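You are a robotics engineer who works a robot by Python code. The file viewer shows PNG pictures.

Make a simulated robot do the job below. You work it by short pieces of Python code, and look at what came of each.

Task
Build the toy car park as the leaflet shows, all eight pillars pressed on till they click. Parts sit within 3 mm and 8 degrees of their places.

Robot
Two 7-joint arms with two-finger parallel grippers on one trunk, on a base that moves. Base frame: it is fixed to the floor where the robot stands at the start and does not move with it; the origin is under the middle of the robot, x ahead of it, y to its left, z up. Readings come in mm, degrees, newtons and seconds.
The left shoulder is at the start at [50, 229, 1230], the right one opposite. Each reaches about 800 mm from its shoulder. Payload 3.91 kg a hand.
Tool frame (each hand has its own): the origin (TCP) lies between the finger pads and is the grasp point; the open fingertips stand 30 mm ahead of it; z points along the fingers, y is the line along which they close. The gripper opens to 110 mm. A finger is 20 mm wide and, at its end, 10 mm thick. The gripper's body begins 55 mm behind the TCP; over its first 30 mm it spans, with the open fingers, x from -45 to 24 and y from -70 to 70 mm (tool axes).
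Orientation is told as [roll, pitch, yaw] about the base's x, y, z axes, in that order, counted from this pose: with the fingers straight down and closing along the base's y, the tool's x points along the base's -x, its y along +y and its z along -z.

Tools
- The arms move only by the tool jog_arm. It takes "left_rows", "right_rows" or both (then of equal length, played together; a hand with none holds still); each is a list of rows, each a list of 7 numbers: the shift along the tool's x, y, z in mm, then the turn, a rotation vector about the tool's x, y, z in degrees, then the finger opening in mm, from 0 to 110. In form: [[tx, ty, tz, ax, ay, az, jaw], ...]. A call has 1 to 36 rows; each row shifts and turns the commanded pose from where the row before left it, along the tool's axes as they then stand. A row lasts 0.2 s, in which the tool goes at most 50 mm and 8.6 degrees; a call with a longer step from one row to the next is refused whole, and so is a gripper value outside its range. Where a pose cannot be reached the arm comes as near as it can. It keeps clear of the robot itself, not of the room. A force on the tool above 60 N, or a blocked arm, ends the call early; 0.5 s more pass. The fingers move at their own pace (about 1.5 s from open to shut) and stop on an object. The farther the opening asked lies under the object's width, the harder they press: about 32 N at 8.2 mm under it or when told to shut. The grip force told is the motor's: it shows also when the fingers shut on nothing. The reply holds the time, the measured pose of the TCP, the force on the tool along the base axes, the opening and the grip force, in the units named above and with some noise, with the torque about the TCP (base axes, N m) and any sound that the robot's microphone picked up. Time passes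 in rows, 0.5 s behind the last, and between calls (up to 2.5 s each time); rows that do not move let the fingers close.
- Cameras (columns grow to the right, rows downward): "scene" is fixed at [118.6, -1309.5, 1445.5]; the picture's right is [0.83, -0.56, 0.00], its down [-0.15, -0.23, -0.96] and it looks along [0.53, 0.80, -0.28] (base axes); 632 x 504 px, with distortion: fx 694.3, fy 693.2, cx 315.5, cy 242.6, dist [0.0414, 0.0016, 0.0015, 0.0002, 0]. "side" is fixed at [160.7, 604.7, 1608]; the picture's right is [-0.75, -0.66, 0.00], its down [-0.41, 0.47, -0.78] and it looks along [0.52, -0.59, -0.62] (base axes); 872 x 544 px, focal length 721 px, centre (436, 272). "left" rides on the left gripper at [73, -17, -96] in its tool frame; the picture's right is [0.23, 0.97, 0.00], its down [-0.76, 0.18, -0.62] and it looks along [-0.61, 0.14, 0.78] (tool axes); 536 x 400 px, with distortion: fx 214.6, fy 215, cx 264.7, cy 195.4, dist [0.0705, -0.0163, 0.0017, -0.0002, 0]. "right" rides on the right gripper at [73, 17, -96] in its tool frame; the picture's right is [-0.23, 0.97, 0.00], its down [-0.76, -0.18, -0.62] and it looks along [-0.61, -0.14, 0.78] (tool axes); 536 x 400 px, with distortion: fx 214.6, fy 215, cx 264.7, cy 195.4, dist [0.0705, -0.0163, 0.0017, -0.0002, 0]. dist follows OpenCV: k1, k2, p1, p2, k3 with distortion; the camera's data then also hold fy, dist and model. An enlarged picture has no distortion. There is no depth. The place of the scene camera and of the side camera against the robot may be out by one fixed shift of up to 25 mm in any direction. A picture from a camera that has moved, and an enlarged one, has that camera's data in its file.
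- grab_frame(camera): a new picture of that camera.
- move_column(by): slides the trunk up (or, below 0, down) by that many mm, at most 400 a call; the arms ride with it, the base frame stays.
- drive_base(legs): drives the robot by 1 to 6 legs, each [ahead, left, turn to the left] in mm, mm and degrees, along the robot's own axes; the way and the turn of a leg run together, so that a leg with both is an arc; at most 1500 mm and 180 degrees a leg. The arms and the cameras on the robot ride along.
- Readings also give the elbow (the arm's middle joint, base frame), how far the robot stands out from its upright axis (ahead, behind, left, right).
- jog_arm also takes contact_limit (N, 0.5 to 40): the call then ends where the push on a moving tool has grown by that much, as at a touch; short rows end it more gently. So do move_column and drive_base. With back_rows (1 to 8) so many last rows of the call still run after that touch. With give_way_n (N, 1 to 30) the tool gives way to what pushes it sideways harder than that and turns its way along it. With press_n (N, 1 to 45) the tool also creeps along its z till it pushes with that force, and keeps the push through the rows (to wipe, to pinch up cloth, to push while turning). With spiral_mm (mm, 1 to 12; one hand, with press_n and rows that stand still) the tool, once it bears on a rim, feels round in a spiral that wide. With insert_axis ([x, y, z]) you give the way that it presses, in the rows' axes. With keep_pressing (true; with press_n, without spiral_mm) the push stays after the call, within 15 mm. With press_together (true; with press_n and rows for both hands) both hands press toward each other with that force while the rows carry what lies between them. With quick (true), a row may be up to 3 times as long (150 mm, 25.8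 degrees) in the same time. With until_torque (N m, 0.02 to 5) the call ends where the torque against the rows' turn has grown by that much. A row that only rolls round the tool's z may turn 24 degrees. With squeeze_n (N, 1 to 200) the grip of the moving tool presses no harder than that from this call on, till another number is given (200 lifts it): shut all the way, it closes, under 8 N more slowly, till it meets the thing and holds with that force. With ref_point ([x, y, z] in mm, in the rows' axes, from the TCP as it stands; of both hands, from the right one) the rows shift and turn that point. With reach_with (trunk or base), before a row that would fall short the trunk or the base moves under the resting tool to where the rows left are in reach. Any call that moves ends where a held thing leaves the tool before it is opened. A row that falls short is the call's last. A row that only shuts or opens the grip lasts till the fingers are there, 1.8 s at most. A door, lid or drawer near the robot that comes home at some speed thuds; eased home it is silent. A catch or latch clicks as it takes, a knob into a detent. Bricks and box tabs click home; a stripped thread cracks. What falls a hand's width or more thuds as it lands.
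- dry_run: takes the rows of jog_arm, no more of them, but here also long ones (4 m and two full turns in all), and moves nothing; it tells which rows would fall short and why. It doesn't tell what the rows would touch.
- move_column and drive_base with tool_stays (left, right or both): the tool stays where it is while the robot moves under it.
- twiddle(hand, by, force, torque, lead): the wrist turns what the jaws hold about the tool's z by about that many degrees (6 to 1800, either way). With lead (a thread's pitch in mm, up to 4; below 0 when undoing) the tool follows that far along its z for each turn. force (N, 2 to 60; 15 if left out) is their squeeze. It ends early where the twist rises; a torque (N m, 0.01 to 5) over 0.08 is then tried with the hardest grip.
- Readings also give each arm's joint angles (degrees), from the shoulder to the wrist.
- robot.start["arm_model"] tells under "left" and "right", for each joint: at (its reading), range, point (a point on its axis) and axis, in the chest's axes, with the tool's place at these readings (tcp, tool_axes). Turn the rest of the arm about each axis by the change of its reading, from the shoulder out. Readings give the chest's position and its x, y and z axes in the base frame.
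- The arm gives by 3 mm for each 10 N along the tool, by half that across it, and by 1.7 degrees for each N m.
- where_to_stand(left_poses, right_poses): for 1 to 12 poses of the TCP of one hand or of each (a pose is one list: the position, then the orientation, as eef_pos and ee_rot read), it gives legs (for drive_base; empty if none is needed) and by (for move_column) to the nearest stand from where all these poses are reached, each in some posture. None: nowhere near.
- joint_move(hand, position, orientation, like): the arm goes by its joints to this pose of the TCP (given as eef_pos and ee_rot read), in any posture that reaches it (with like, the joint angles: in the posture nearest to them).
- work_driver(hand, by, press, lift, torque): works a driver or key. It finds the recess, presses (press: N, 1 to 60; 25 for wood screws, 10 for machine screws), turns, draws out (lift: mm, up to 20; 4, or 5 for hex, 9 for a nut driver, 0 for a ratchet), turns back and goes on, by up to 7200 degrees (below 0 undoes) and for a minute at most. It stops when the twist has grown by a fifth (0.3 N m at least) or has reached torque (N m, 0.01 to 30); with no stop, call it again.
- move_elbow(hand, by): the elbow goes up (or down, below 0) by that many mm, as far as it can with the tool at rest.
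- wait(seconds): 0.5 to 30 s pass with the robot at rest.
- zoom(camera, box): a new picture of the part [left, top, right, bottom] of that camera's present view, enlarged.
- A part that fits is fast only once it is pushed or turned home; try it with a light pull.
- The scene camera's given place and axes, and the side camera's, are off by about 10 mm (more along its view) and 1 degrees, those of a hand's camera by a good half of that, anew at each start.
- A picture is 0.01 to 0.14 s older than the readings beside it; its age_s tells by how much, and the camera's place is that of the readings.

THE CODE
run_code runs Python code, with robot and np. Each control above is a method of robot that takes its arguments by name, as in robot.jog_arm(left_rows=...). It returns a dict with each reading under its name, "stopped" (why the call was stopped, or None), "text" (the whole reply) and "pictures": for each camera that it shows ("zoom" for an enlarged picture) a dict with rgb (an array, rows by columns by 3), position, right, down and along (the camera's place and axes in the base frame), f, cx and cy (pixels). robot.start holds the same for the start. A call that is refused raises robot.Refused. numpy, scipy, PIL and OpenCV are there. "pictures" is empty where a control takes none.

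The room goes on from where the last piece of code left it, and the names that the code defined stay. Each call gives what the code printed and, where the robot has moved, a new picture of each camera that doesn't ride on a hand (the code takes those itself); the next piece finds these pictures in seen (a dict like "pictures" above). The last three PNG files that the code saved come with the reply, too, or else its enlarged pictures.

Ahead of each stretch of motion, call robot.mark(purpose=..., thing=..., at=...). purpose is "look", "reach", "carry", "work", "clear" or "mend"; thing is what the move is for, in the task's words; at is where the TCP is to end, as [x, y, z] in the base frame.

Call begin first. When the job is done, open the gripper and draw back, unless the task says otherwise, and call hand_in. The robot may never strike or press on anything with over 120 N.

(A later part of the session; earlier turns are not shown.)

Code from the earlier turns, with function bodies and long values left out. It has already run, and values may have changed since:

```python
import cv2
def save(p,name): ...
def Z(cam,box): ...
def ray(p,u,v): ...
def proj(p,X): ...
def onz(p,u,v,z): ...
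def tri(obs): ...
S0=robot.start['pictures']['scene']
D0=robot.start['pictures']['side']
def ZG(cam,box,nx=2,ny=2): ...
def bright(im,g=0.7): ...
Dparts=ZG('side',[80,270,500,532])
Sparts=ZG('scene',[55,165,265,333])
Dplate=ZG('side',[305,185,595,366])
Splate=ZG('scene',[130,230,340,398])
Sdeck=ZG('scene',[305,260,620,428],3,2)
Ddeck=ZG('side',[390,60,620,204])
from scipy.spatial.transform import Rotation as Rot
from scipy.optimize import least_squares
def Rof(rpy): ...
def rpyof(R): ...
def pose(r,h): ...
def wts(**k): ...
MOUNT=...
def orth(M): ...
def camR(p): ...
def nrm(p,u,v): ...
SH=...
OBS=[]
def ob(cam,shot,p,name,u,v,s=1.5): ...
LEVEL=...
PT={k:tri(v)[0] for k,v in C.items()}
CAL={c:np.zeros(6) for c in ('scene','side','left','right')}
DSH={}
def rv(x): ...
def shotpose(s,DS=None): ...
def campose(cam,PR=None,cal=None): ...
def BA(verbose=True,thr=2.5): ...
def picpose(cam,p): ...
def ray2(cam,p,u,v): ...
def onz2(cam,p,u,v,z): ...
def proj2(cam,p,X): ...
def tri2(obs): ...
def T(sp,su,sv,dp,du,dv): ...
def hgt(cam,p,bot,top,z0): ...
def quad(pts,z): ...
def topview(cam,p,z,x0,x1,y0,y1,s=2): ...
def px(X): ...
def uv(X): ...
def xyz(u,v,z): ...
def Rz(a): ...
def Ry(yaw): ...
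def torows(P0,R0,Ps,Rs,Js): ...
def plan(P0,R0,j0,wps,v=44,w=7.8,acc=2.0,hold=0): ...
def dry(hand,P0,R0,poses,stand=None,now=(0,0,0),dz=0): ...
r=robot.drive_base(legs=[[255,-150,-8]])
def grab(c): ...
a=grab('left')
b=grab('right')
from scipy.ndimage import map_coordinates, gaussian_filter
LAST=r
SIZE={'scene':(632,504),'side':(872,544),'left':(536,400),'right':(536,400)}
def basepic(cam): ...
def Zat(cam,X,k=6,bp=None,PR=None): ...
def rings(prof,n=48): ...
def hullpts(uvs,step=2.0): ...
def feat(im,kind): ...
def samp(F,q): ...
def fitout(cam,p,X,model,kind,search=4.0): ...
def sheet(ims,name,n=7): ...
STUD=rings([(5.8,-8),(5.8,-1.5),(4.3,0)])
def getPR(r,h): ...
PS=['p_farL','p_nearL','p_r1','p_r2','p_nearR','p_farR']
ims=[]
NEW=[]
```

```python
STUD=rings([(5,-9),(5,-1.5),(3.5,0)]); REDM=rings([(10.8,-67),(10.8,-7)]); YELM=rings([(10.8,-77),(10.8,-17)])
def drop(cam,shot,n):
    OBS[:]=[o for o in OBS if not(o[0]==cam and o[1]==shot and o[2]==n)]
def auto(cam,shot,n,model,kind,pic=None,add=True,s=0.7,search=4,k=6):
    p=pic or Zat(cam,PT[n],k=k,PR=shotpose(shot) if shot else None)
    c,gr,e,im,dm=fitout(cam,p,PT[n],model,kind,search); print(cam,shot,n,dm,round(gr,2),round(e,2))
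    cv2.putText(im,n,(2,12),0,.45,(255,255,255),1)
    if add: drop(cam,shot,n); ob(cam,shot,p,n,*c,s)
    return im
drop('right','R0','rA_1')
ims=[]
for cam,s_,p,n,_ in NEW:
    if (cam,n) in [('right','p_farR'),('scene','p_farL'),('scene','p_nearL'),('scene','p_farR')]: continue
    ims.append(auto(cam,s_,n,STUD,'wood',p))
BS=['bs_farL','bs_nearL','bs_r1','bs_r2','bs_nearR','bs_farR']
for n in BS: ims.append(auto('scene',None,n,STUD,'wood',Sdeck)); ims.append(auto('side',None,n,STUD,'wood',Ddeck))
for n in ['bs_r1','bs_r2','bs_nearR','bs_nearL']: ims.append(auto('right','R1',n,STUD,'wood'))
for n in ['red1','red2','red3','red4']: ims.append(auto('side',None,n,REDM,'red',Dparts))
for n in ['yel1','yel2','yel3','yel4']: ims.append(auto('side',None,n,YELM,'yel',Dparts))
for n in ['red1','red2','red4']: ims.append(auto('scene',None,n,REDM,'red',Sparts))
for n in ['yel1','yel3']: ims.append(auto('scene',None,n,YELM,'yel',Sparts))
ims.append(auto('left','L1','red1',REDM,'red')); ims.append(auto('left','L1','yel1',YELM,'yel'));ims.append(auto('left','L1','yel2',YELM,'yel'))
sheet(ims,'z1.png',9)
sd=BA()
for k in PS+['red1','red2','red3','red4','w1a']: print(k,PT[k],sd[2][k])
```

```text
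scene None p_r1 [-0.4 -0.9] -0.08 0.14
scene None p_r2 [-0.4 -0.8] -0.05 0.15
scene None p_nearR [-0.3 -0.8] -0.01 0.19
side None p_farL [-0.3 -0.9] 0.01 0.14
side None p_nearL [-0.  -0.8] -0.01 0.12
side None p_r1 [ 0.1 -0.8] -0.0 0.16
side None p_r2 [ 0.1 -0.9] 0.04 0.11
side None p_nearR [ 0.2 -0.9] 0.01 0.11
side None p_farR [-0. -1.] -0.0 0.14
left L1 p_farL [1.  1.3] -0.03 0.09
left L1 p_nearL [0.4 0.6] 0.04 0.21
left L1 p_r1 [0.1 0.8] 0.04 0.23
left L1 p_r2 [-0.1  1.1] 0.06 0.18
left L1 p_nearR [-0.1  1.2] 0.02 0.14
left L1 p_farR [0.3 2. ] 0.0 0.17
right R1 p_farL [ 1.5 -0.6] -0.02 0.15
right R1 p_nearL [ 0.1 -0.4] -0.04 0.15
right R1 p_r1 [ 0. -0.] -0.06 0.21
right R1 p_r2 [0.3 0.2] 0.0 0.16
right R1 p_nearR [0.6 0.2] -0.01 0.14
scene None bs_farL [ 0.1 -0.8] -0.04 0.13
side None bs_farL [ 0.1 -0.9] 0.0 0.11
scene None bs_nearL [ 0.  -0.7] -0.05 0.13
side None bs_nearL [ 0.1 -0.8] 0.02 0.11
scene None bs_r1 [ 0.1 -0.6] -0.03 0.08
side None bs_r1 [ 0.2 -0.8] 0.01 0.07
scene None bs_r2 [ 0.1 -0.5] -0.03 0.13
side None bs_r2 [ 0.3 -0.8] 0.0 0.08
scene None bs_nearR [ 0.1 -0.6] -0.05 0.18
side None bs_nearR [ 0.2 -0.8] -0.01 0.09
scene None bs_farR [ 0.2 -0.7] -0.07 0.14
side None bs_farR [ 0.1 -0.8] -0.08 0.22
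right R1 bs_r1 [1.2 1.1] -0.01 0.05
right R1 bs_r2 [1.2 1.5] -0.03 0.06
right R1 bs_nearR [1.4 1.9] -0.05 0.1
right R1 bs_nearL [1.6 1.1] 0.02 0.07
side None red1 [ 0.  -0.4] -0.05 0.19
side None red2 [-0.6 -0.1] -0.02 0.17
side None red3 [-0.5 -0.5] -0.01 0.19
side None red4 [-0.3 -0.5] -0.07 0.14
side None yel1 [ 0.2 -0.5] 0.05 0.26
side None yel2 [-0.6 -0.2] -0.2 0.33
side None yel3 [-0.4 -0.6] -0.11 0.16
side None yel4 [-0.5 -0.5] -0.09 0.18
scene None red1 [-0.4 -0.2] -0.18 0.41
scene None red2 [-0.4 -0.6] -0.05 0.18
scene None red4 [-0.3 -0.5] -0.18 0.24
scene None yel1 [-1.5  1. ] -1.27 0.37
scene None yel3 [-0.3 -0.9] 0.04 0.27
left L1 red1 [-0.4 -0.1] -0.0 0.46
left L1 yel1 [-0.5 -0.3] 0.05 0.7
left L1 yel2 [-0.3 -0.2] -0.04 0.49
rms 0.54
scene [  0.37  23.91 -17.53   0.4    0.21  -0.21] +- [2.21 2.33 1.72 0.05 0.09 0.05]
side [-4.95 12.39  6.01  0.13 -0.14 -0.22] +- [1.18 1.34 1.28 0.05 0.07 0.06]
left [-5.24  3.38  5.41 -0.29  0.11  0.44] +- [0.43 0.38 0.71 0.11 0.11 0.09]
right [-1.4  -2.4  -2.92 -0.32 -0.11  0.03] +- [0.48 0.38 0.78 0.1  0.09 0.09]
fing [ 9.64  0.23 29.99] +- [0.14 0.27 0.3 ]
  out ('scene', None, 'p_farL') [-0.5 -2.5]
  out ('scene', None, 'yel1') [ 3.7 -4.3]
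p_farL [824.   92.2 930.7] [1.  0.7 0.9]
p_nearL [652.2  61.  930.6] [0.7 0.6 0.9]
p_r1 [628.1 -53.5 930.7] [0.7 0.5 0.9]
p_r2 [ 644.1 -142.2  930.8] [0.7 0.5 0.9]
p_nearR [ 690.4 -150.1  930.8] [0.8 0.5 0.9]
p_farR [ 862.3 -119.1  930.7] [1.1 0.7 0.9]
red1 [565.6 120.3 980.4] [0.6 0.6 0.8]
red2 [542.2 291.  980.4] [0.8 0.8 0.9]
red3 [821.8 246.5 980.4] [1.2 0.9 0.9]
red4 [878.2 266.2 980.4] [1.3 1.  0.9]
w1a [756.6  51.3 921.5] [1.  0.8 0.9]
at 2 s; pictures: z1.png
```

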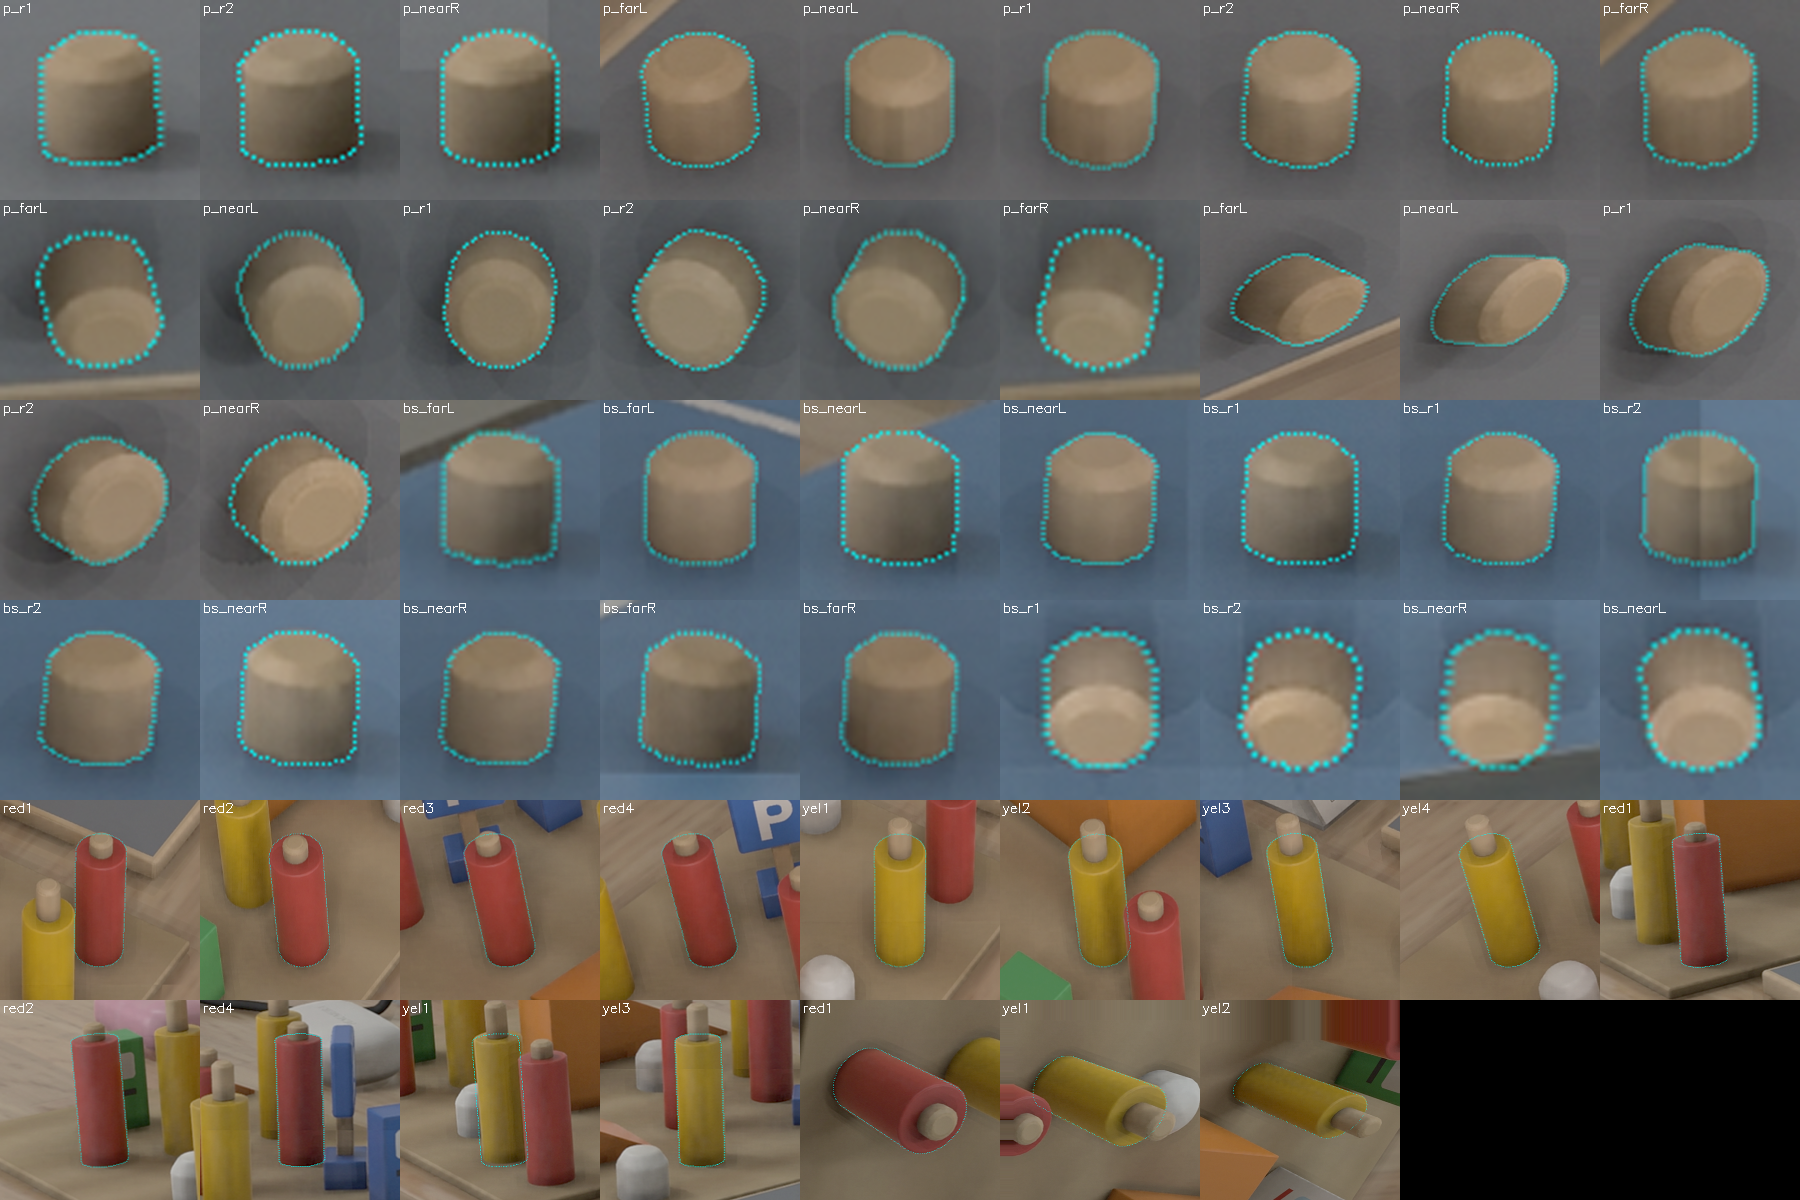

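```python
drop('scene',None,'yel1'); drop('scene',None,'p_farL')
CMD={'left':[*shotpose('L1'),110.],'right':[*shotpose('R1'),110.]}
def brief(r,h):
    print(f"t={r['time']} {h} pos",np.array(r[h+'_eef_pos']),'rot',r[h+'_ee_rot'],'F',r[h+'_contact_force'],'T',r[h+'_ft_torque'],'w',r[h+'_width'],'g',r[h+'_gripper_force'],'| J',r[h+'_joint angles'],'el',r[h+'_elbow'],'chest z',r['chest position'][2],'stopped',r['stopped'])
    std=('time','left_','right_','trunk travel','robot x','stands out','chest')
    for l in r['text'].split('\n'):
        if not l.startswith(std) or 'mean' in l: print('   >',l)
def run(h,rows,Pe,Re,sync=False,**kw):
    global LAST
    r=robot.jog_arm(**{h+'_rows':rows},**kw); LAST=r; brief(r,h)
    P,R=getPR(r,h); r['PR']=(P,R)
    if sync or r['stopped']: CMD[h]=[P,R,rows[-1][6]]
    else:
        e=P-Pe; a=Rot.from_matrix(R@Re.T).as_rotvec(degrees=True)
        with np.printoptions(precision=2): print('   err',e,a)
        CMD[h]=[np.array(Pe,float),Re,rows[-1][6]]
    return r
def go(h,wps,v=44,w=7.8,acc=2.0,hold=0,tail=None,check=True,**kw):
    P0,R0,j0=CMD[h]; rows,Po,Ro=plan(P0,R0,j0,wps,v,w,acc,hold)
    if tail: rows+=[[0,0,0,0,0,0,j] for j in tail]
    assert len(rows)<=36,len(rows)
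    if check:
        t=robot.dry_run(**{h+'_rows':rows})['text']
        if 'every row' not in t: raise RuntimeError(t)
    print(len(rows),'rows'); return run(h,rows,Po[-1],Ro[-1],**kw)
def at(X,z): return np.array([X[0],X[1],z],float)
ZMAT=PT['red1'][2]-67; GH=48
G=at(PT['red1'],ZMAT+GH)
robot.mark(purpose='reach',thing='red pillar',at=G.tolist())
r=go('left',[(at(G,1060),Ry(-55),46,45),(G,None,None)])
SH['L2']=('left',*r['PR'],r['left_width'])
p=Z('left',[110,20,430,259]); save(bright(p['rgb']),'z1.png')
```

```text
11 rows
t=4.8 left pos [565.8 119.5 961.3] rot [-0.3, -0.1, -54.9] F [0.9, 0.0, 0.5] T [-0.02, -0.01, 0.0] w 45.7 g 0.0 | J [88.2, 88.8, -107.6, 137.1, 75.8, -77.0, 3.0] el [398.4, 356.0, 1222.3] chest z 1230.6 stopped None
   > left joints allow a turn about the tool's z of: [170.0, -160.0]
   err [ 0.91 -0.95 -0.58] [-0.22  0.16  0.13]
at 5 s; pictures: scene, side, z1.png
```

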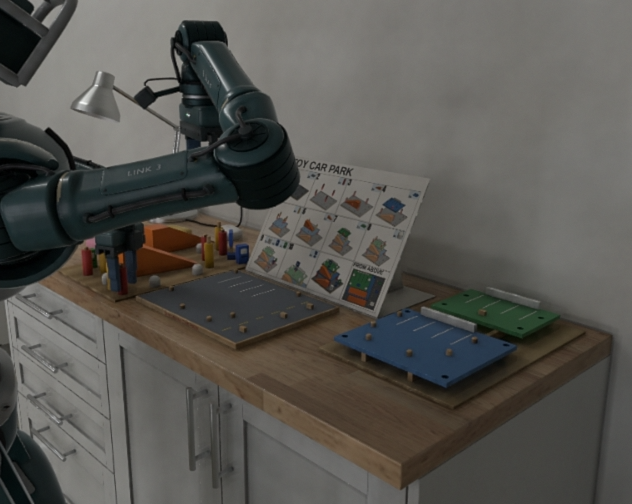

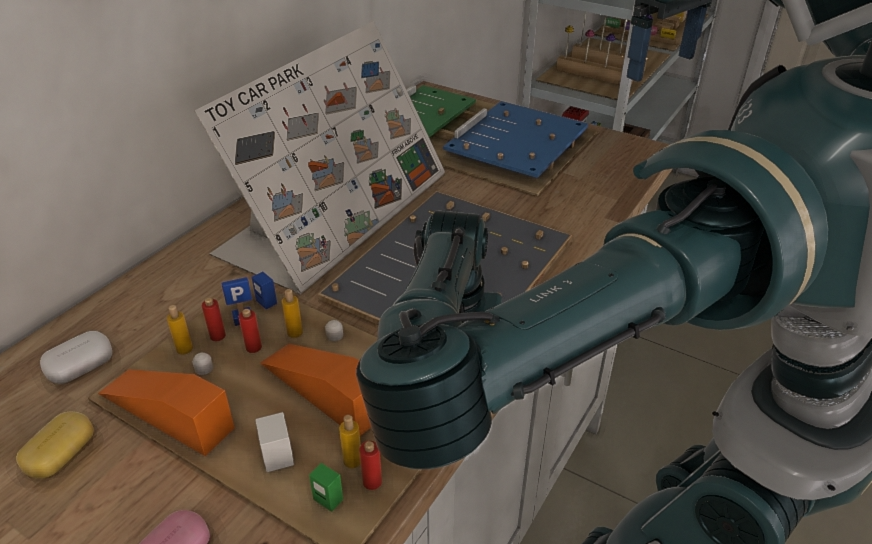

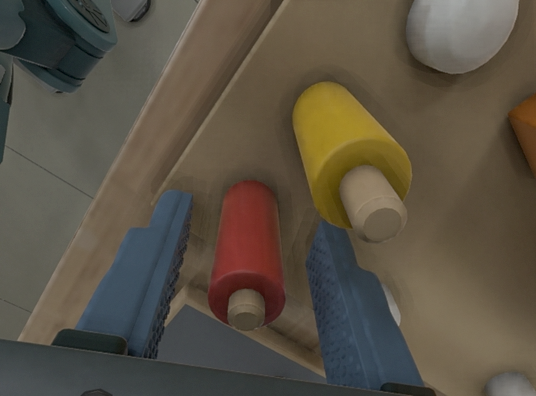

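```python
ims=[auto('left','L2','red1',REDM,'red',k=3,s=1.5),auto('left','L2','yel1',YELM,'yel',k=2.5,s=1.5)]
sheet(ims,'z1.png',2)
P,R=shotpose('L2'); Sf=Zat('scene',P+[0,0,-10]); w=SH['L2'][3]
vis=cv2.resize(bright(Sf['rgb'],.5),None,fx=2,fy=2,interpolation=cv2.INTER_CUBIC)
for sx in (1,-1):
    for sy in (1,-1):
        q=proj2('scene',Sf,P+R@[sx*9.64,sy*(w/2+.2),30])[0]; print(sx,sy,q); cv2.circle(vis,tuple(int(round(2*a+.5)) for a in q),2,(0,255,0),-1)
save(vis,'z2.png')
Lf=Zat('left',P+R@[0,0,25],k=3.5,PR=(P,R)); vis=cv2.resize(bright(Lf['rgb'],.6),None,fx=2,fy=2,interpolation=cv2.INTER_CUBIC)
for sx in (1,-1):
    for sy in (1,-1):
        q=proj2('left',Lf,P+R@[sx*9.64,sy*(w/2+.2),30])[0]; print(sx,sy,q); cv2.circle(vis,tuple(int(round(2*a+.5)) for a in q),2,(0,255,0),-1)
save(vis,'z3.png')
```

```text
left L2 red1 [-1.3 -0.3] 0.05 0.73
left L2 yel1 [-1.  -0.5] 0.14 0.75
1 1 [334.9 282.6]
1 -1 [256.4 321.4]
-1 1 [379.5 289. ]
-1 -1 [301.9 328.1]
1 1 [404.5 161.2]
1 -1 [147.8 108.2]
-1 1 [372.7 247.5]
-1 -1 [136. 203.]
at 5 s; pictures: z1.png, z2.png, z3.png
```

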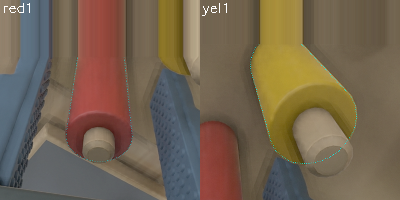

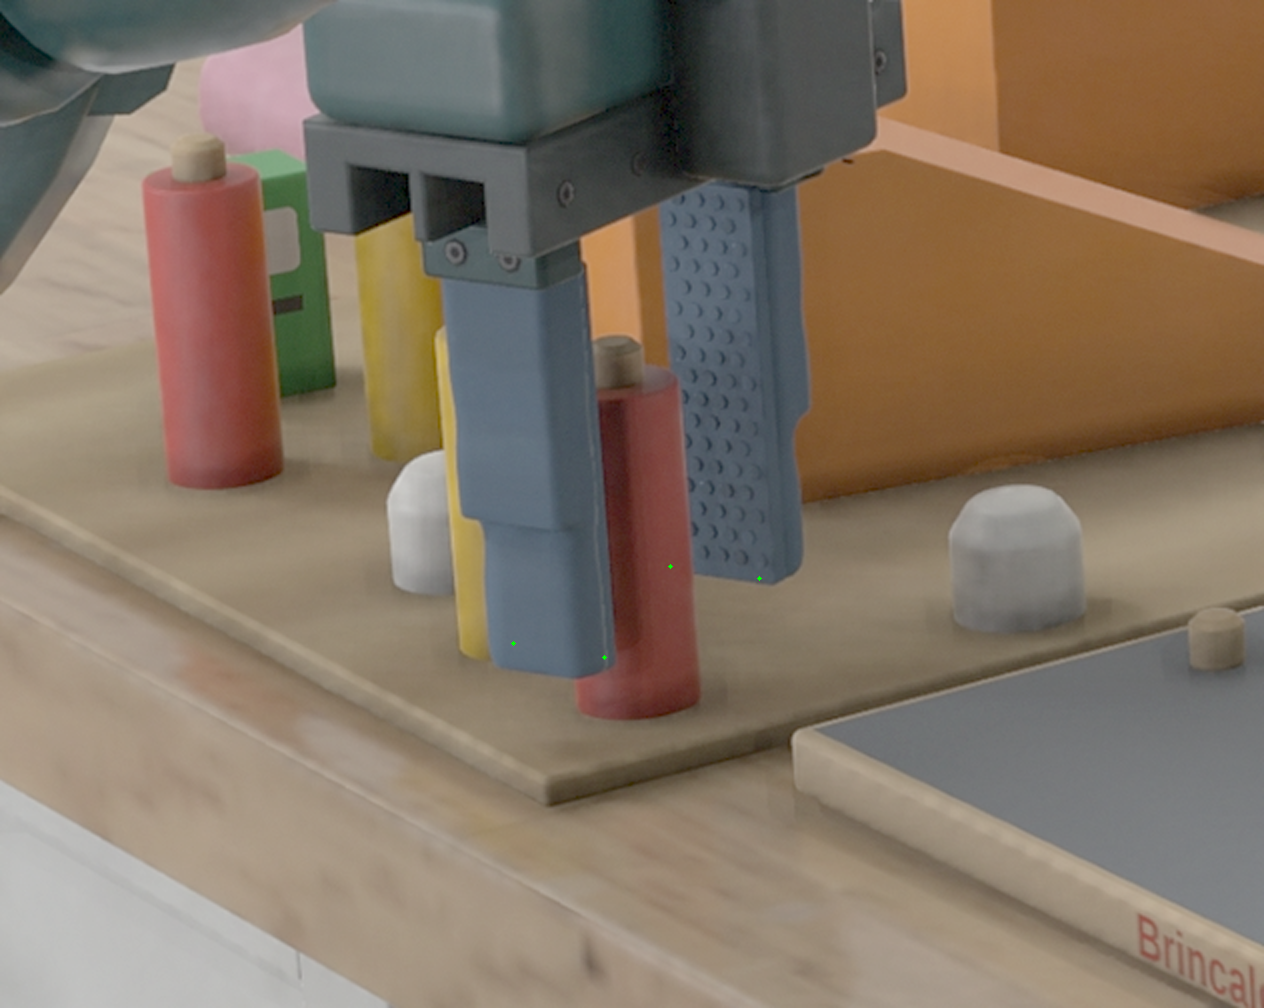

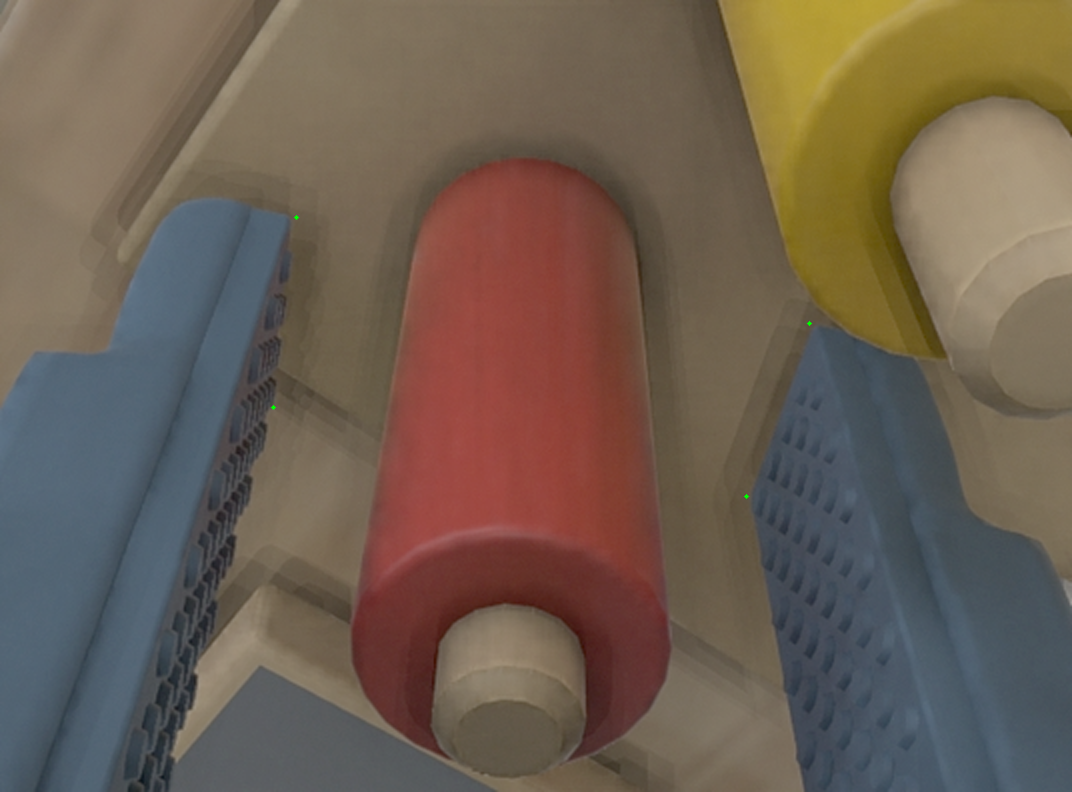

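```python
import inspect
def auto(cam,shot,n,model,kind,pic=None,add=True,s=0.7,search=4,k=6):
    p=pic or Zat(cam,PT[n]+model.mean(0),k=k,PR=shotpose(shot) if shot else None)
    c,gr,e,im,dm=fitout(cam,p,PT[n],model,kind,search); print(cam,shot,n,dm,round(gr,2),round(e,2))
    cv2.putText(im,n,(2,12),0,.45,(255,255,255),1)
    if add: drop(cam,shot,n); ob(cam,shot,p,n,*c,s)
    return im
from scipy.sparse import lil_matrix
def BA(verbose=True,thr=2.5):
    names=sorted({o[2] for o in OBS if isinstance(o[2],str)}); shots=list(SH); cams=['scene','side','left','right']
    ni={n:i for i,n in enumerate(names)}
    keys=sorted({(o[0],o[1] or '') for o in OBS}); ki={k:i for i,k in enumerate(keys)}
    oc=np.array([ki[o[0],o[1] or ''] for o in OBS]); op=np.array([ni.get(o[2],-1) if isinstance(o[2],str) else -1 for o in OBS])
    oxy=np.array([o[3] for o in OBS]); osg=np.array([o[4] for o in OBS])[:,None]; fi=[i for i,o in enumerate(OBS) if not isinstance(o[2],str)]
    LV=[[ni[n] for n in g if n in ni] for g in LEVEL]
    def unpack(x):
        cal={c:x[6*i:6*i+6] for i,c in enumerate(cams)}; cal['fing']=x[24:27]; k=27
        DS={s:x[k+6*i:k+6*i+6] for i,s in enumerate(shots)}; k+=6*len(shots)
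        return cal,DS,x[k:].reshape(-1,3)
    def res(x):
        cal,DS,P_=unpack(x); SP={s:shotpose(s,DS) for s in shots}
        CP=[campose(c,SP.get(s),cal) for c,s in keys]; Tt=np.array([c[0] for c in CP])[oc]; Mm=np.array([c[1] for c in CP])[oc]
        X=P_[op].copy(); f=cal['fing']
        for i in fi:
            n=OBS[i][2]; P,R=SP[n[1]]; X[i]=P+R@np.array([n[2]*f[0],n[3]*(SH[n[1]][3]/2+f[1]),f[2]])
        q=np.einsum('ni,nij->nj',X-Tt,Mm); out=[((q[:,:2]/q[:,2:]-oxy)/osg).ravel()]
        for g in LV:
            if g: zz=P_[g,2]; out.append((zz-zz.mean())/0.15)
        out+= [(cal['scene'][:3]+cal['side'][:3])/2/16,(cal['scene'][:3]-cal['side'][:3])/12,cal['scene'][3:]/0.7,cal['side'][3:]/0.7]
        for c in ('left','right'): out+=[cal[c][:3]/4,cal[c][3:]/0.45]
        out.append((cal['fing']-[10,0.5,30])/[0.5,1.0,0.4])
        for s in shots: out+=[DS[s][:3]/0.45,DS[s][3:]/0.1]
        return np.concatenate(out)
    x0=np.concatenate([CAL[c] for c in cams]+[CAL['fing']]+[DSH.get(s,np.zeros(6)) for s in shots]+[PT[n] for n in names])
    sol=least_squares(res,x0,loss='soft_l1',f_scale=2.0,max_nfev=12)
    cal,DS,P_=unpack(sol.x); CAL.update(cal); DSH.update(DS); PT.update({n:P_[i].copy() for n,i in ni.items()})
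    r=res(sol.x)[:2*len(OBS)].reshape(-1,2)
    cov=np.linalg.pinv(sol.jac.T@sol.jac); sd=unpack(np.sqrt(np.diag(cov)))
    if verbose:
        print('rms',np.sqrt((r**2).mean()).round(2))
        with np.printoptions(precision=2):
            for c in CAL: print(c,CAL[c],'+-',sd[0][c])
            print('last shot',shots[-1],DSH[shots[-1]])
        for o,e in zip(OBS,r):
            if np.abs(e).max()>thr: print('  out',o[:3],e)
    return {n:sd[2][i] for n,i in ni.items()}
ims=[auto('left','L2','red1',REDM,'red',k=3,s=1.5),auto('left','L2','yel1',YELM,'yel',k=2,s=1.5)]
sheet(ims,'z1.png',2)
for sx,sy,u,v in [(1,-1,291,216),(1,1,817,327),(-1,1,753,498)]: ob('left','L2',Lf,('F','L2',sx,sy),u/2-.25,v/2-.25,2)
for sx,sy,u,v in [(-1,1,770,586),(-1,-1,614,665)]: ob('scene',None,Sf,('F','L2',sx,sy),u/2-.25,v/2-.25,2)
sd=BA()
P,R=shotpose('L2'); print('pillar pin in tool',R.T@(PT['red1']-P), PT['red1'],PT['p_nearL'])
```

```text
left L2 red1 [-1.3 -0.3] 0.06 0.7
left L2 yel1 [-1.  -0.4] 0.11 0.65
rms 0.38
scene [  1.31  25.99 -16.91   0.39   0.14  -0.21] +- [2.1  2.06 1.71 0.05 0.09 0.04]
side [-4.84 11.37  5.08  0.16 -0.1  -0.24] +- [1.19 1.05 1.1  0.04 0.08 0.05]
left [-4.61  3.2   3.84 -0.19  0.13  0.41] +- [0.36 0.32 0.65 0.11 0.1  0.1 ]
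right [-0.73 -2.18 -4.47 -0.26 -0.12 -0.02] +- [0.46 0.39 0.74 0.11 0.1  0.09]
fing [ 9.71  0.99 30.  ] +- [0.12 0.21 0.4 ]
last shot L2 [ 0.31 -0.08 -0.01  0.01  0.02 -0.01]
pillar pin in tool [  2.3  -1.7 -21.2] [564.2 120.2 981.9] [650.5  61.  932.3]
at 5 s; pictures: z1.png
```

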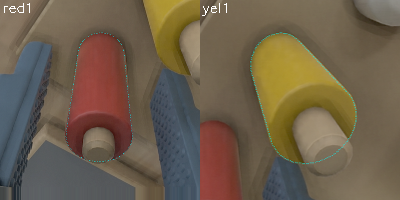

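```python
ZMAT=PT['red1'][2]-67; ZPL=PT['p_nearL'][2]-9; print(ZMAT,ZPL)
CMD['left']=[*shotpose('L2'),46.]
def close(h,shift=(0,0,0),pre=None,**kw):
    P,R,j=CMD[h]; rows=([[*map(float,shift),0,0,0,pre]] if pre else [])+[[0,0,0,0,0,0,0]]
    return run(h,rows,P+R@np.array(shift,float),R,**kw)
r=close('left',(2.3,-1.7,0),32)
GH=CMD['left'][0][2]-ZMAT; print('GH',GH)
S=PT['p_nearL']; H=at(S,S[2]+36+GH)
robot.mark(purpose='carry',thing='red pillar',at=at(S,ZPL+GH).tolist())
r=go('left',[(at(CMD['left'][0],H[2]+8),None,0,35),(H,Ry(-55),0)],v=36)
SH['L3']=('left',*r['PR'],r['left_width'])
p=Z('left',[160,40,380,204]); save(bright(p['rgb']),'z1.png')
```

```text
914.9347935020985 923.342577549785
t=5.7 left pos [564.5 121.1 960.9] rot [-0.3, -0.1, -54.9] F [-0.3, -0.2, 0.6] T [0.02, -0.02, 0.03] w 20.8 g 31.9 | J [88.1, 89.5, -107.5, 137.7, 75.6, -77.0, 2.9] el [392.1, 358.4, 1222.6] chest z 1230.6 stopped None
   > left joints allow a turn about the tool's z of: [170.0, -170.0]
   err [-0.21  0.22  0.27] [-0.    0.01 -0.02]
GH 45.829749679966994
7 rows
t=8.1 left pos [ 649.8   62.4 1014.6] rot [0.3, -0.1, -55.1] F [-1.0, -0.8, -0.3] T [-0.01, -0.03, -0.04] w 20.8 g 32.3 | J [97.4, 69.2, -103.9, 124.1, 88.1, -82.7, 7.4] el [493.1, 315.9, 1245.0] chest z 1230.8 stopped None
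   > left joints allow a turn about the tool's z of: [180.0, -160.0]
   err [-0.7   1.26 -0.16] [ 0.1  -0.21 -0.14]
at 8 s; pictures: scene, side, z1.png
```

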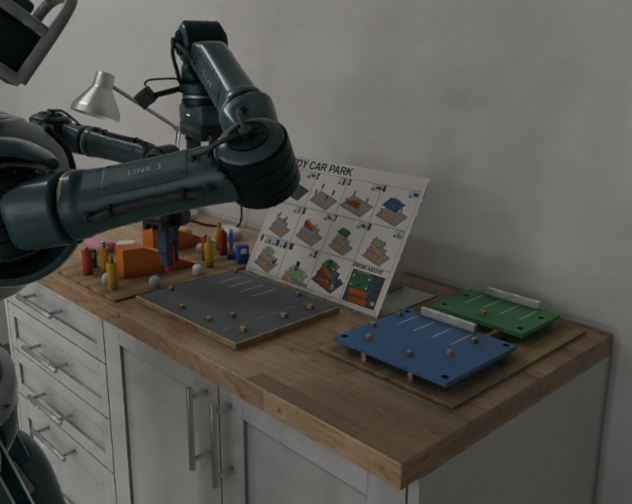

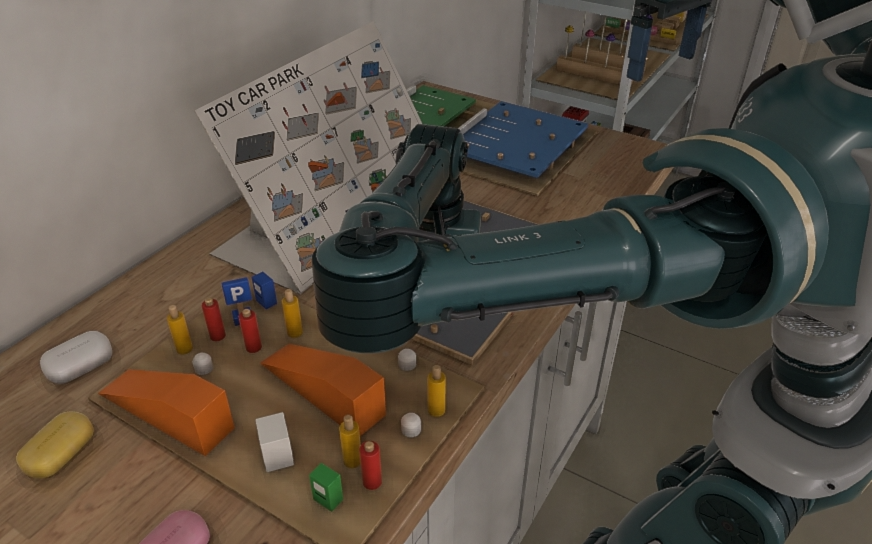

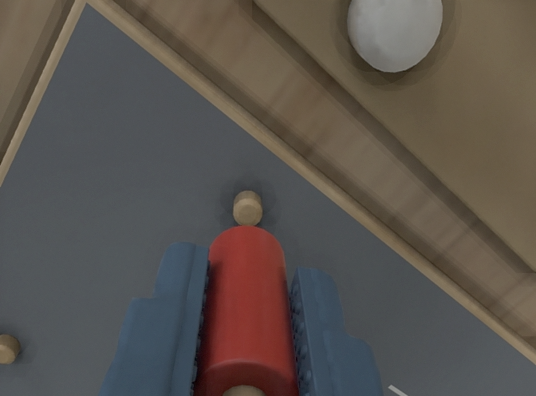

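```python
def locate(cam,X,model,kind,PR=None,k=6,search=4,pic=None):
    p=pic or Zat(cam,X+model.mean(0),k=k,PR=PR)
    c,gr,e,im,dm=fitout(cam,p,X,model,kind,search)
    return onz2(cam,p,*c,X[2]),im,(p,c),(round(float(gr),2),round(float(e),2))
ims=[auto('left','L3','p_nearL',STUD,'wood'),auto('left','L3','p_r1',STUD,'wood')]
PIL=rings([(10.8,0),(10.8,60)])
P,R=shotpose('L3'); B0=P+R@[0,0,GH]
Bh,im,oh,q=locate('left',B0,PIL@(R@Rof([0,0,0]).T).T,'red',(P,R),k=3); ims.append(im); print('base by hand cam',Bh,q,'tool',R.T@(Bh-P))
Sh,im,_,q=locate('left',PT['p_nearL'],STUD,'wood',(P,R)); print('stud by hand cam',Sh,PT['p_nearL'])
Bs,im,os_,q=locate('scene',B0,PIL,'red'); ims.append(im); print(Bs,q)
Br,im,or_,q=locate('right',B0,PIL,'red',shotpose('R1')); ims.append(im); print(Br,q)
print(tri2([('left',oh[0],*oh[1]),('scene',os_[0],*os_[1])]))
sheet([cv2.resize(i,(400,400)) for i in ims],'z1.png',3)
```

```text
left L3 p_nearL [ 1.  -0.7] 0.06 0.26
left L3 p_r1 [ 0.8 -0.6] -0.03 0.26
base by hand cam [650.3  62.9 968.2] (-0.47, 0.77) tool [ 0.3  0.5 45.8]
stud by hand cam [650.6  62.2 932.3] [650.5  61.  932.3]
[650.6  62.4 968.2] (-0.09, 0.93)
[653.3  60.1 968.2] (-0.66, 2.06)
(array([650.6,  62.7, 968. ]), [0.2, 0.2])
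at 8 s; pictures: z1.png
```

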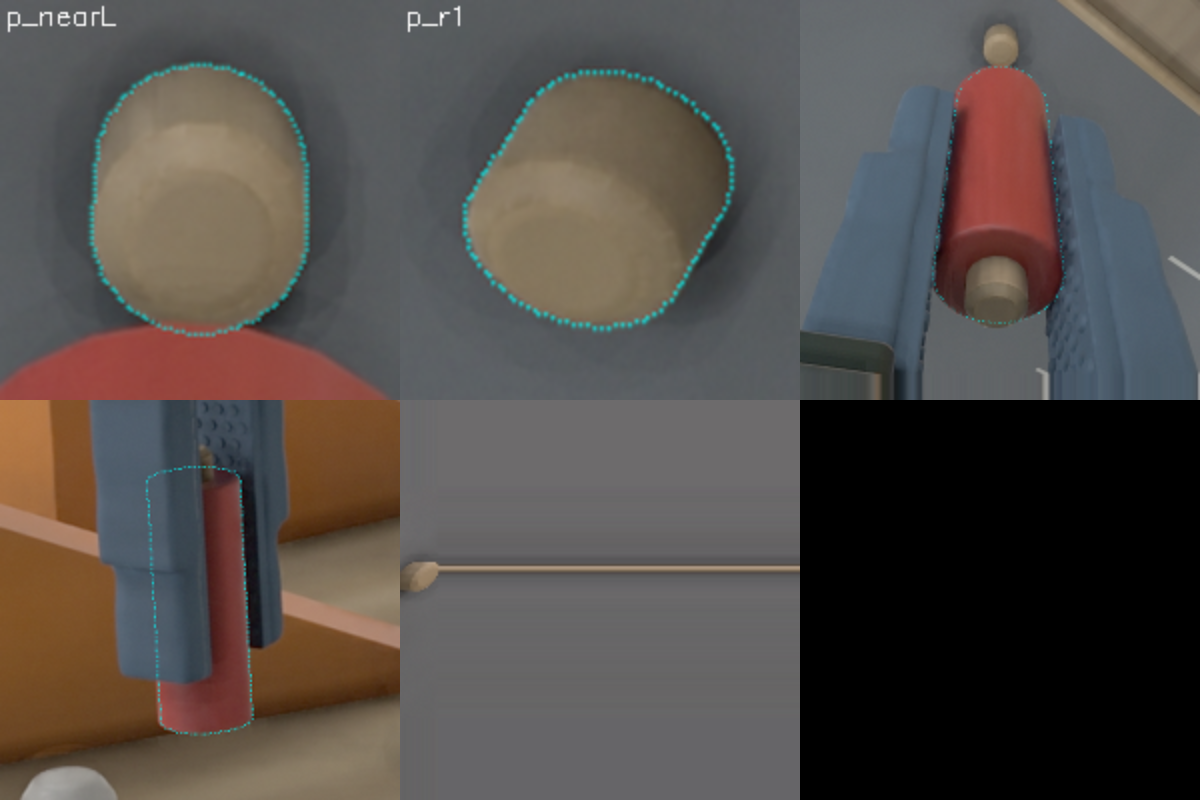

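```python
P,R,j=CMD['left']; d=np.array([0.15,-0.9,0])
r=go('left',[(at(P+d,ZPL+GH+13),None,0)],v=20,check=False)
r=go('left',[(at(P+d,ZPL+GH-1),None,0)],v=2.5,acc=1,check=False,contact_limit=6)
print('base above plate',r['PR'][0][2]-GH-ZPL)
p=Zat('scene',at(PT['p_nearL'],950)); save(bright(p['rgb']),'z1.png')
```

```text
4 rows
t=9.2 left pos [650.8  60.3 983.2] rot [0.2, -0.1, -55.1] F [0.4, 0.1, -0.4] T [0.01, 0.0, 0.02] w 20.8 g 31.9 | J [93.2, 68.3, -105.6, 122.9, 83.9, -78.8, 7.8] el [499.7, 313.0, 1232.5] chest z 1230.8 stopped None
   > left joints allow a turn about the tool's z of: [180.0, -160.0]
   err [ 0.33 -0.19  0.34] [ 0.07 -0.17 -0.1 ]
7 rows
t=10.8 left pos [650.6  61.6 969.7] rot [0.3, -0.1, -55.1] F [1.1, 0.2, 2.7] T [0.03, -0.01, -0.03] w 20.8 g 32.2 | J [91.5, 68.0, -106.3, 122.4, 82.1, -77.1, 8.0] el [499.7, 311.9, 1226.6] chest z 1230.8 stopped None
   > left joints allow a turn about the tool's z of: [180.0, -160.0]
   err [-0.16  1.32  1.82] [ 0.08 -0.28 -0.16]
base above plate 0.8191635341515848
at 11 s; pictures: scene, side, z1.png
```

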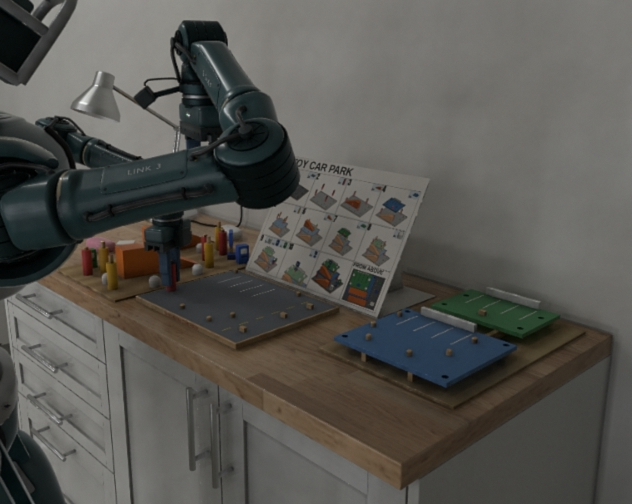

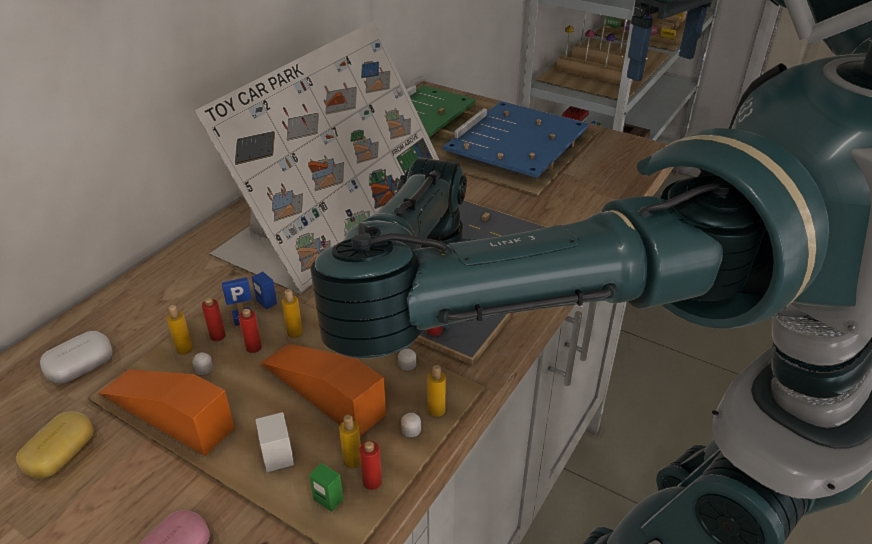

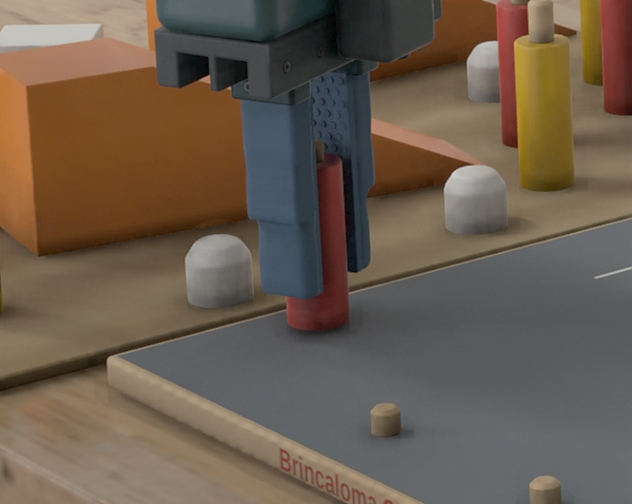

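```python
robot.mark(purpose='work',thing='red pillar',at=at(PT['p_nearL'],ZPL+GH).tolist())
P,R,j=CMD['left']
r=run('left',[[0,0,0,0,0,0,0]]*6,P,R,press_n=25)
print(r['text'])
```

```text
t=12.2 left pos [650.9  60.7 969.6] rot [0.3, 0.0, -55.1] F [-2.7, 5.5, 23.7] T [0.06, 0.23, 0.06] w 20.8 g 32.3 | J [91.0, 67.8, -106.1, 122.0, 82.0, -77.0, 7.9] el [500.5, 309.8, 1228.9] chest z 1232.5 stopped None
   > left_mean force: [-1.85, 4.1, 20.89]
   > right_mean force: [0.19, -0.04, 0.19]
   > left joints allow a turn about the tool's z of: [180.0, -160.0]
   > heard: snap
   err [0.19 0.6  0.96] [ 0.15 -0.27 -0.08]
time: 12.2
left_eef_pos: [650.9, 60.7, 969.6]
left_ee_rot: [0.3, 0.0, -55.1]
left_contact_force: [-2.7, 5.5, 23.7]
left_mean force: [-1.85, 4.1, 20.89]
left_ft_torque: [0.06, 0.23, 0.06]
left_width: 20.8
left_gripper_force: 32.3
left_joint angles: [91.0, 67.8, -106.1, 122.0, 82.0, -77.0, 7.9]
left_elbow: [500.5, 309.8, 1228.9]
right_eef_pos: [564.1, -319.7, 1242.5]
right_ee_rot: [0.1, -0.2, -7.9]
right_contact_force: [0.0, -1.0, 0.3]
right_mean force: [0.19, -0.04, 0.19]
right_ft_torque: [-0.03, 0.0, -0.02]
right_width: 109.9
right_gripper_force: 0.0
right_joint angles: [102.4, 31.6, -63.4, 113.0, -65.3, 115.0, -90.4]
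right_elbow: [506.9, -583.1, 1299.5]
left joints allow a turn about the tool's z of: [180.0, -160.0]
trunk travel left (down, up): [-450.0, 53.0]
robot x, y, heading: [244.9, -168.0, -7.7]
stands out: [425.0, 295.0, 574.0, 445.0]
chest position: [247.2, -167.2, 1232.5]
chest axes: [[0.9905, -0.1376, 0.0017], [0.1376, 0.9905, 0.0006], [-0.0017, -0.0004, 1.0]]
heard: snap
at 12 s; pictures: scene, side
```

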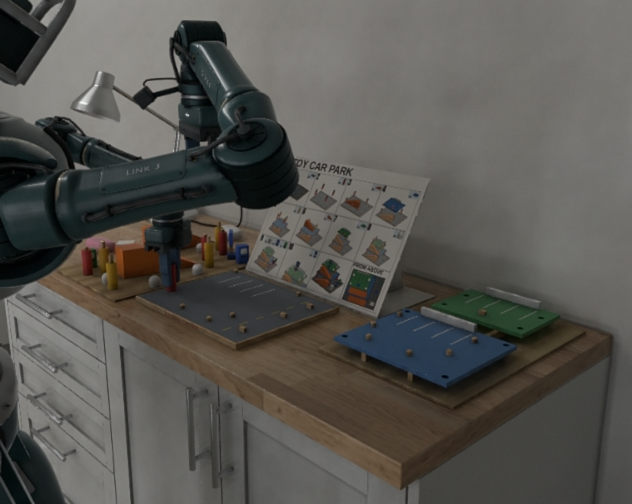

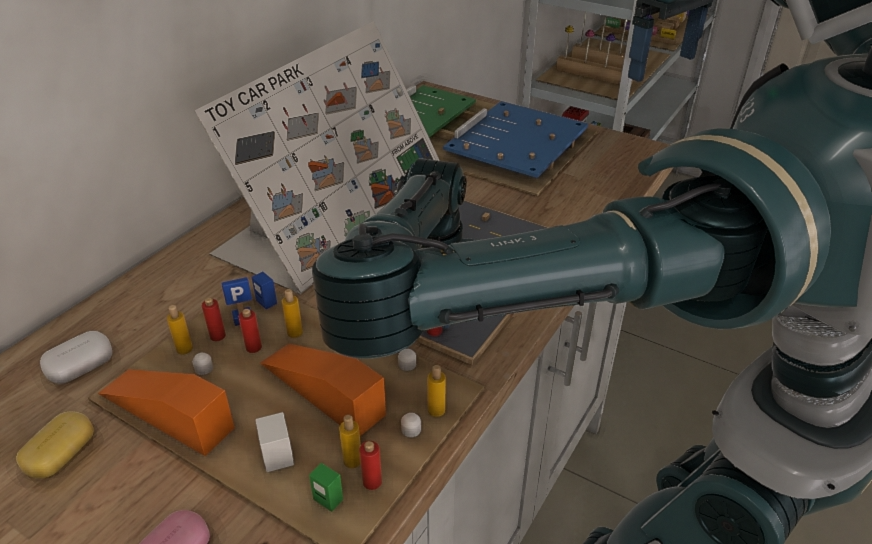

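```python
P,R=r['PR']; CMD['left']=[P,CMD['left'][1],0]
r=run('left',[[0,0,-1.2,0,0,0,0]]+[[0,0,0,0,0,0,0]]*3,P+[0,0,1.2],CMD['left'][1])
p=Zat('scene',at(PT['p_nearL'],950)); save(bright(p['rgb']),'z1.png')
```

```text
t=13.1 left pos [650.9  60.8 969.6] rot [0.3, -0.1, -55.1] F [-0.6, 2.6, 21.3] T [0.07, 0.15, 0.05] w 20.8 g 32.0 | J [90.9, 68.0, -105.9, 122.1, 82.0, -77.0, 7.8] el [495.7, 311.4, 1229.5] chest z 1232.5 stopped None
   > left_mean force: [-0.33, 2.47, 21.03]
   > right_mean force: [-0.26, -0.04, 0.18]
   > left joints allow a turn about the tool's z of: [180.0, -160.0]
   err [ 0.02  0.08 -1.21] [ 0.08 -0.31 -0.09]
at 13 s; pictures: scene, side, z1.png
```

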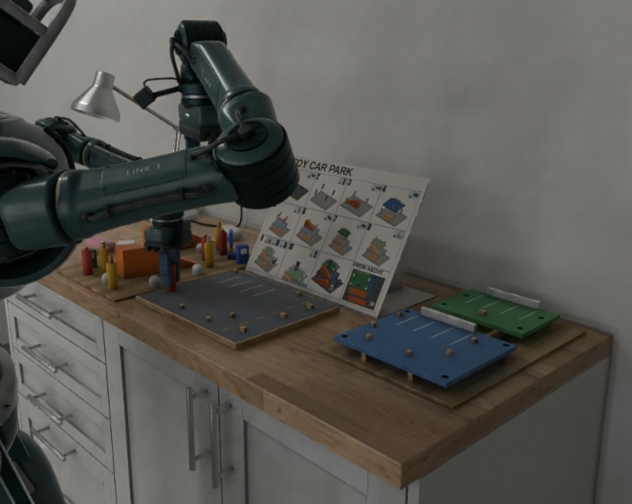

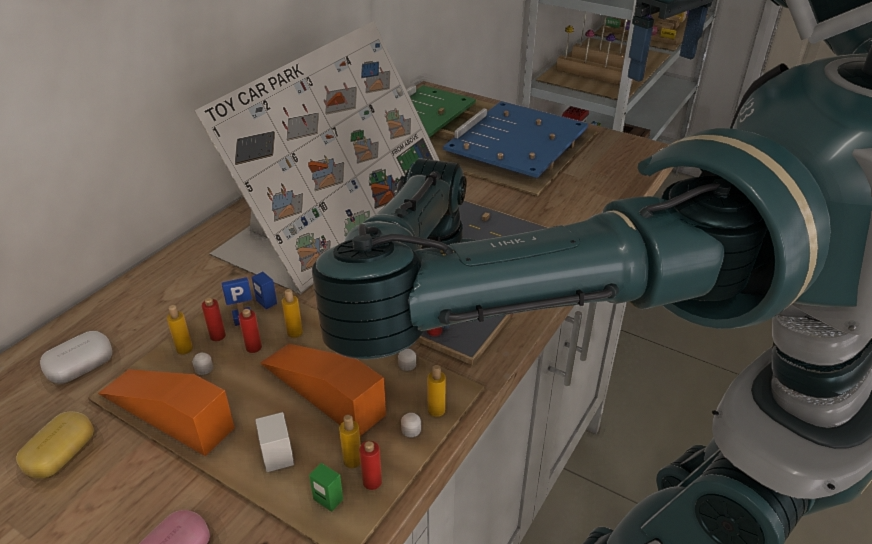

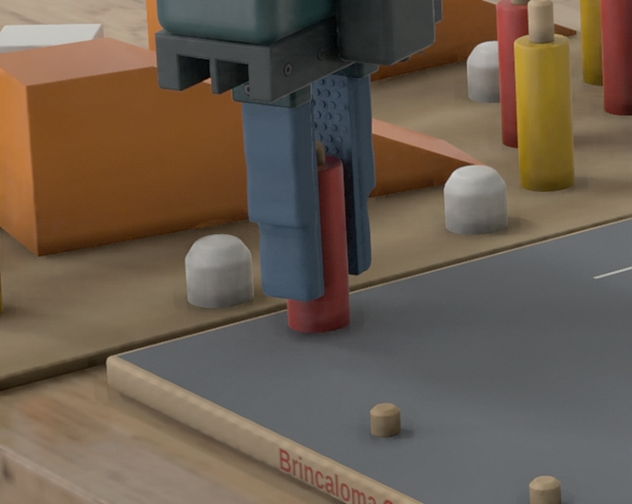

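```python
P,R=r['PR']
r=run('left',[[0,0,-3.5,0,0,0,0]]*2+[[0,0,0,0,0,0,0]]*3,P+[0,0,0.7],CMD['left'][1])
```

```text
t=14.2 left pos [650.9  60.8 969.6] rot [0.2, -0.2, -55.2] F [0.3, 0.3, 4.2] T [-0.02, 0.03, 0.02] w 20.8 g 31.6 | J [90.9, 68.0, -105.8, 122.3, 82.0, -77.2, 7.9] el [495.7, 311.4, 1229.5] chest z 1232.1 stopped None
   > left_mean force: [0.39, 0.95, 5.08]
   > right_mean force: [0.28, 0.15, -0.09]
   > left joints allow a turn about the tool's z of: [180.0, -160.0]
   err [-0.01 -0.01 -0.68] [ 0.02 -0.27 -0.15]
at 14 s; pictures: scene, side
```

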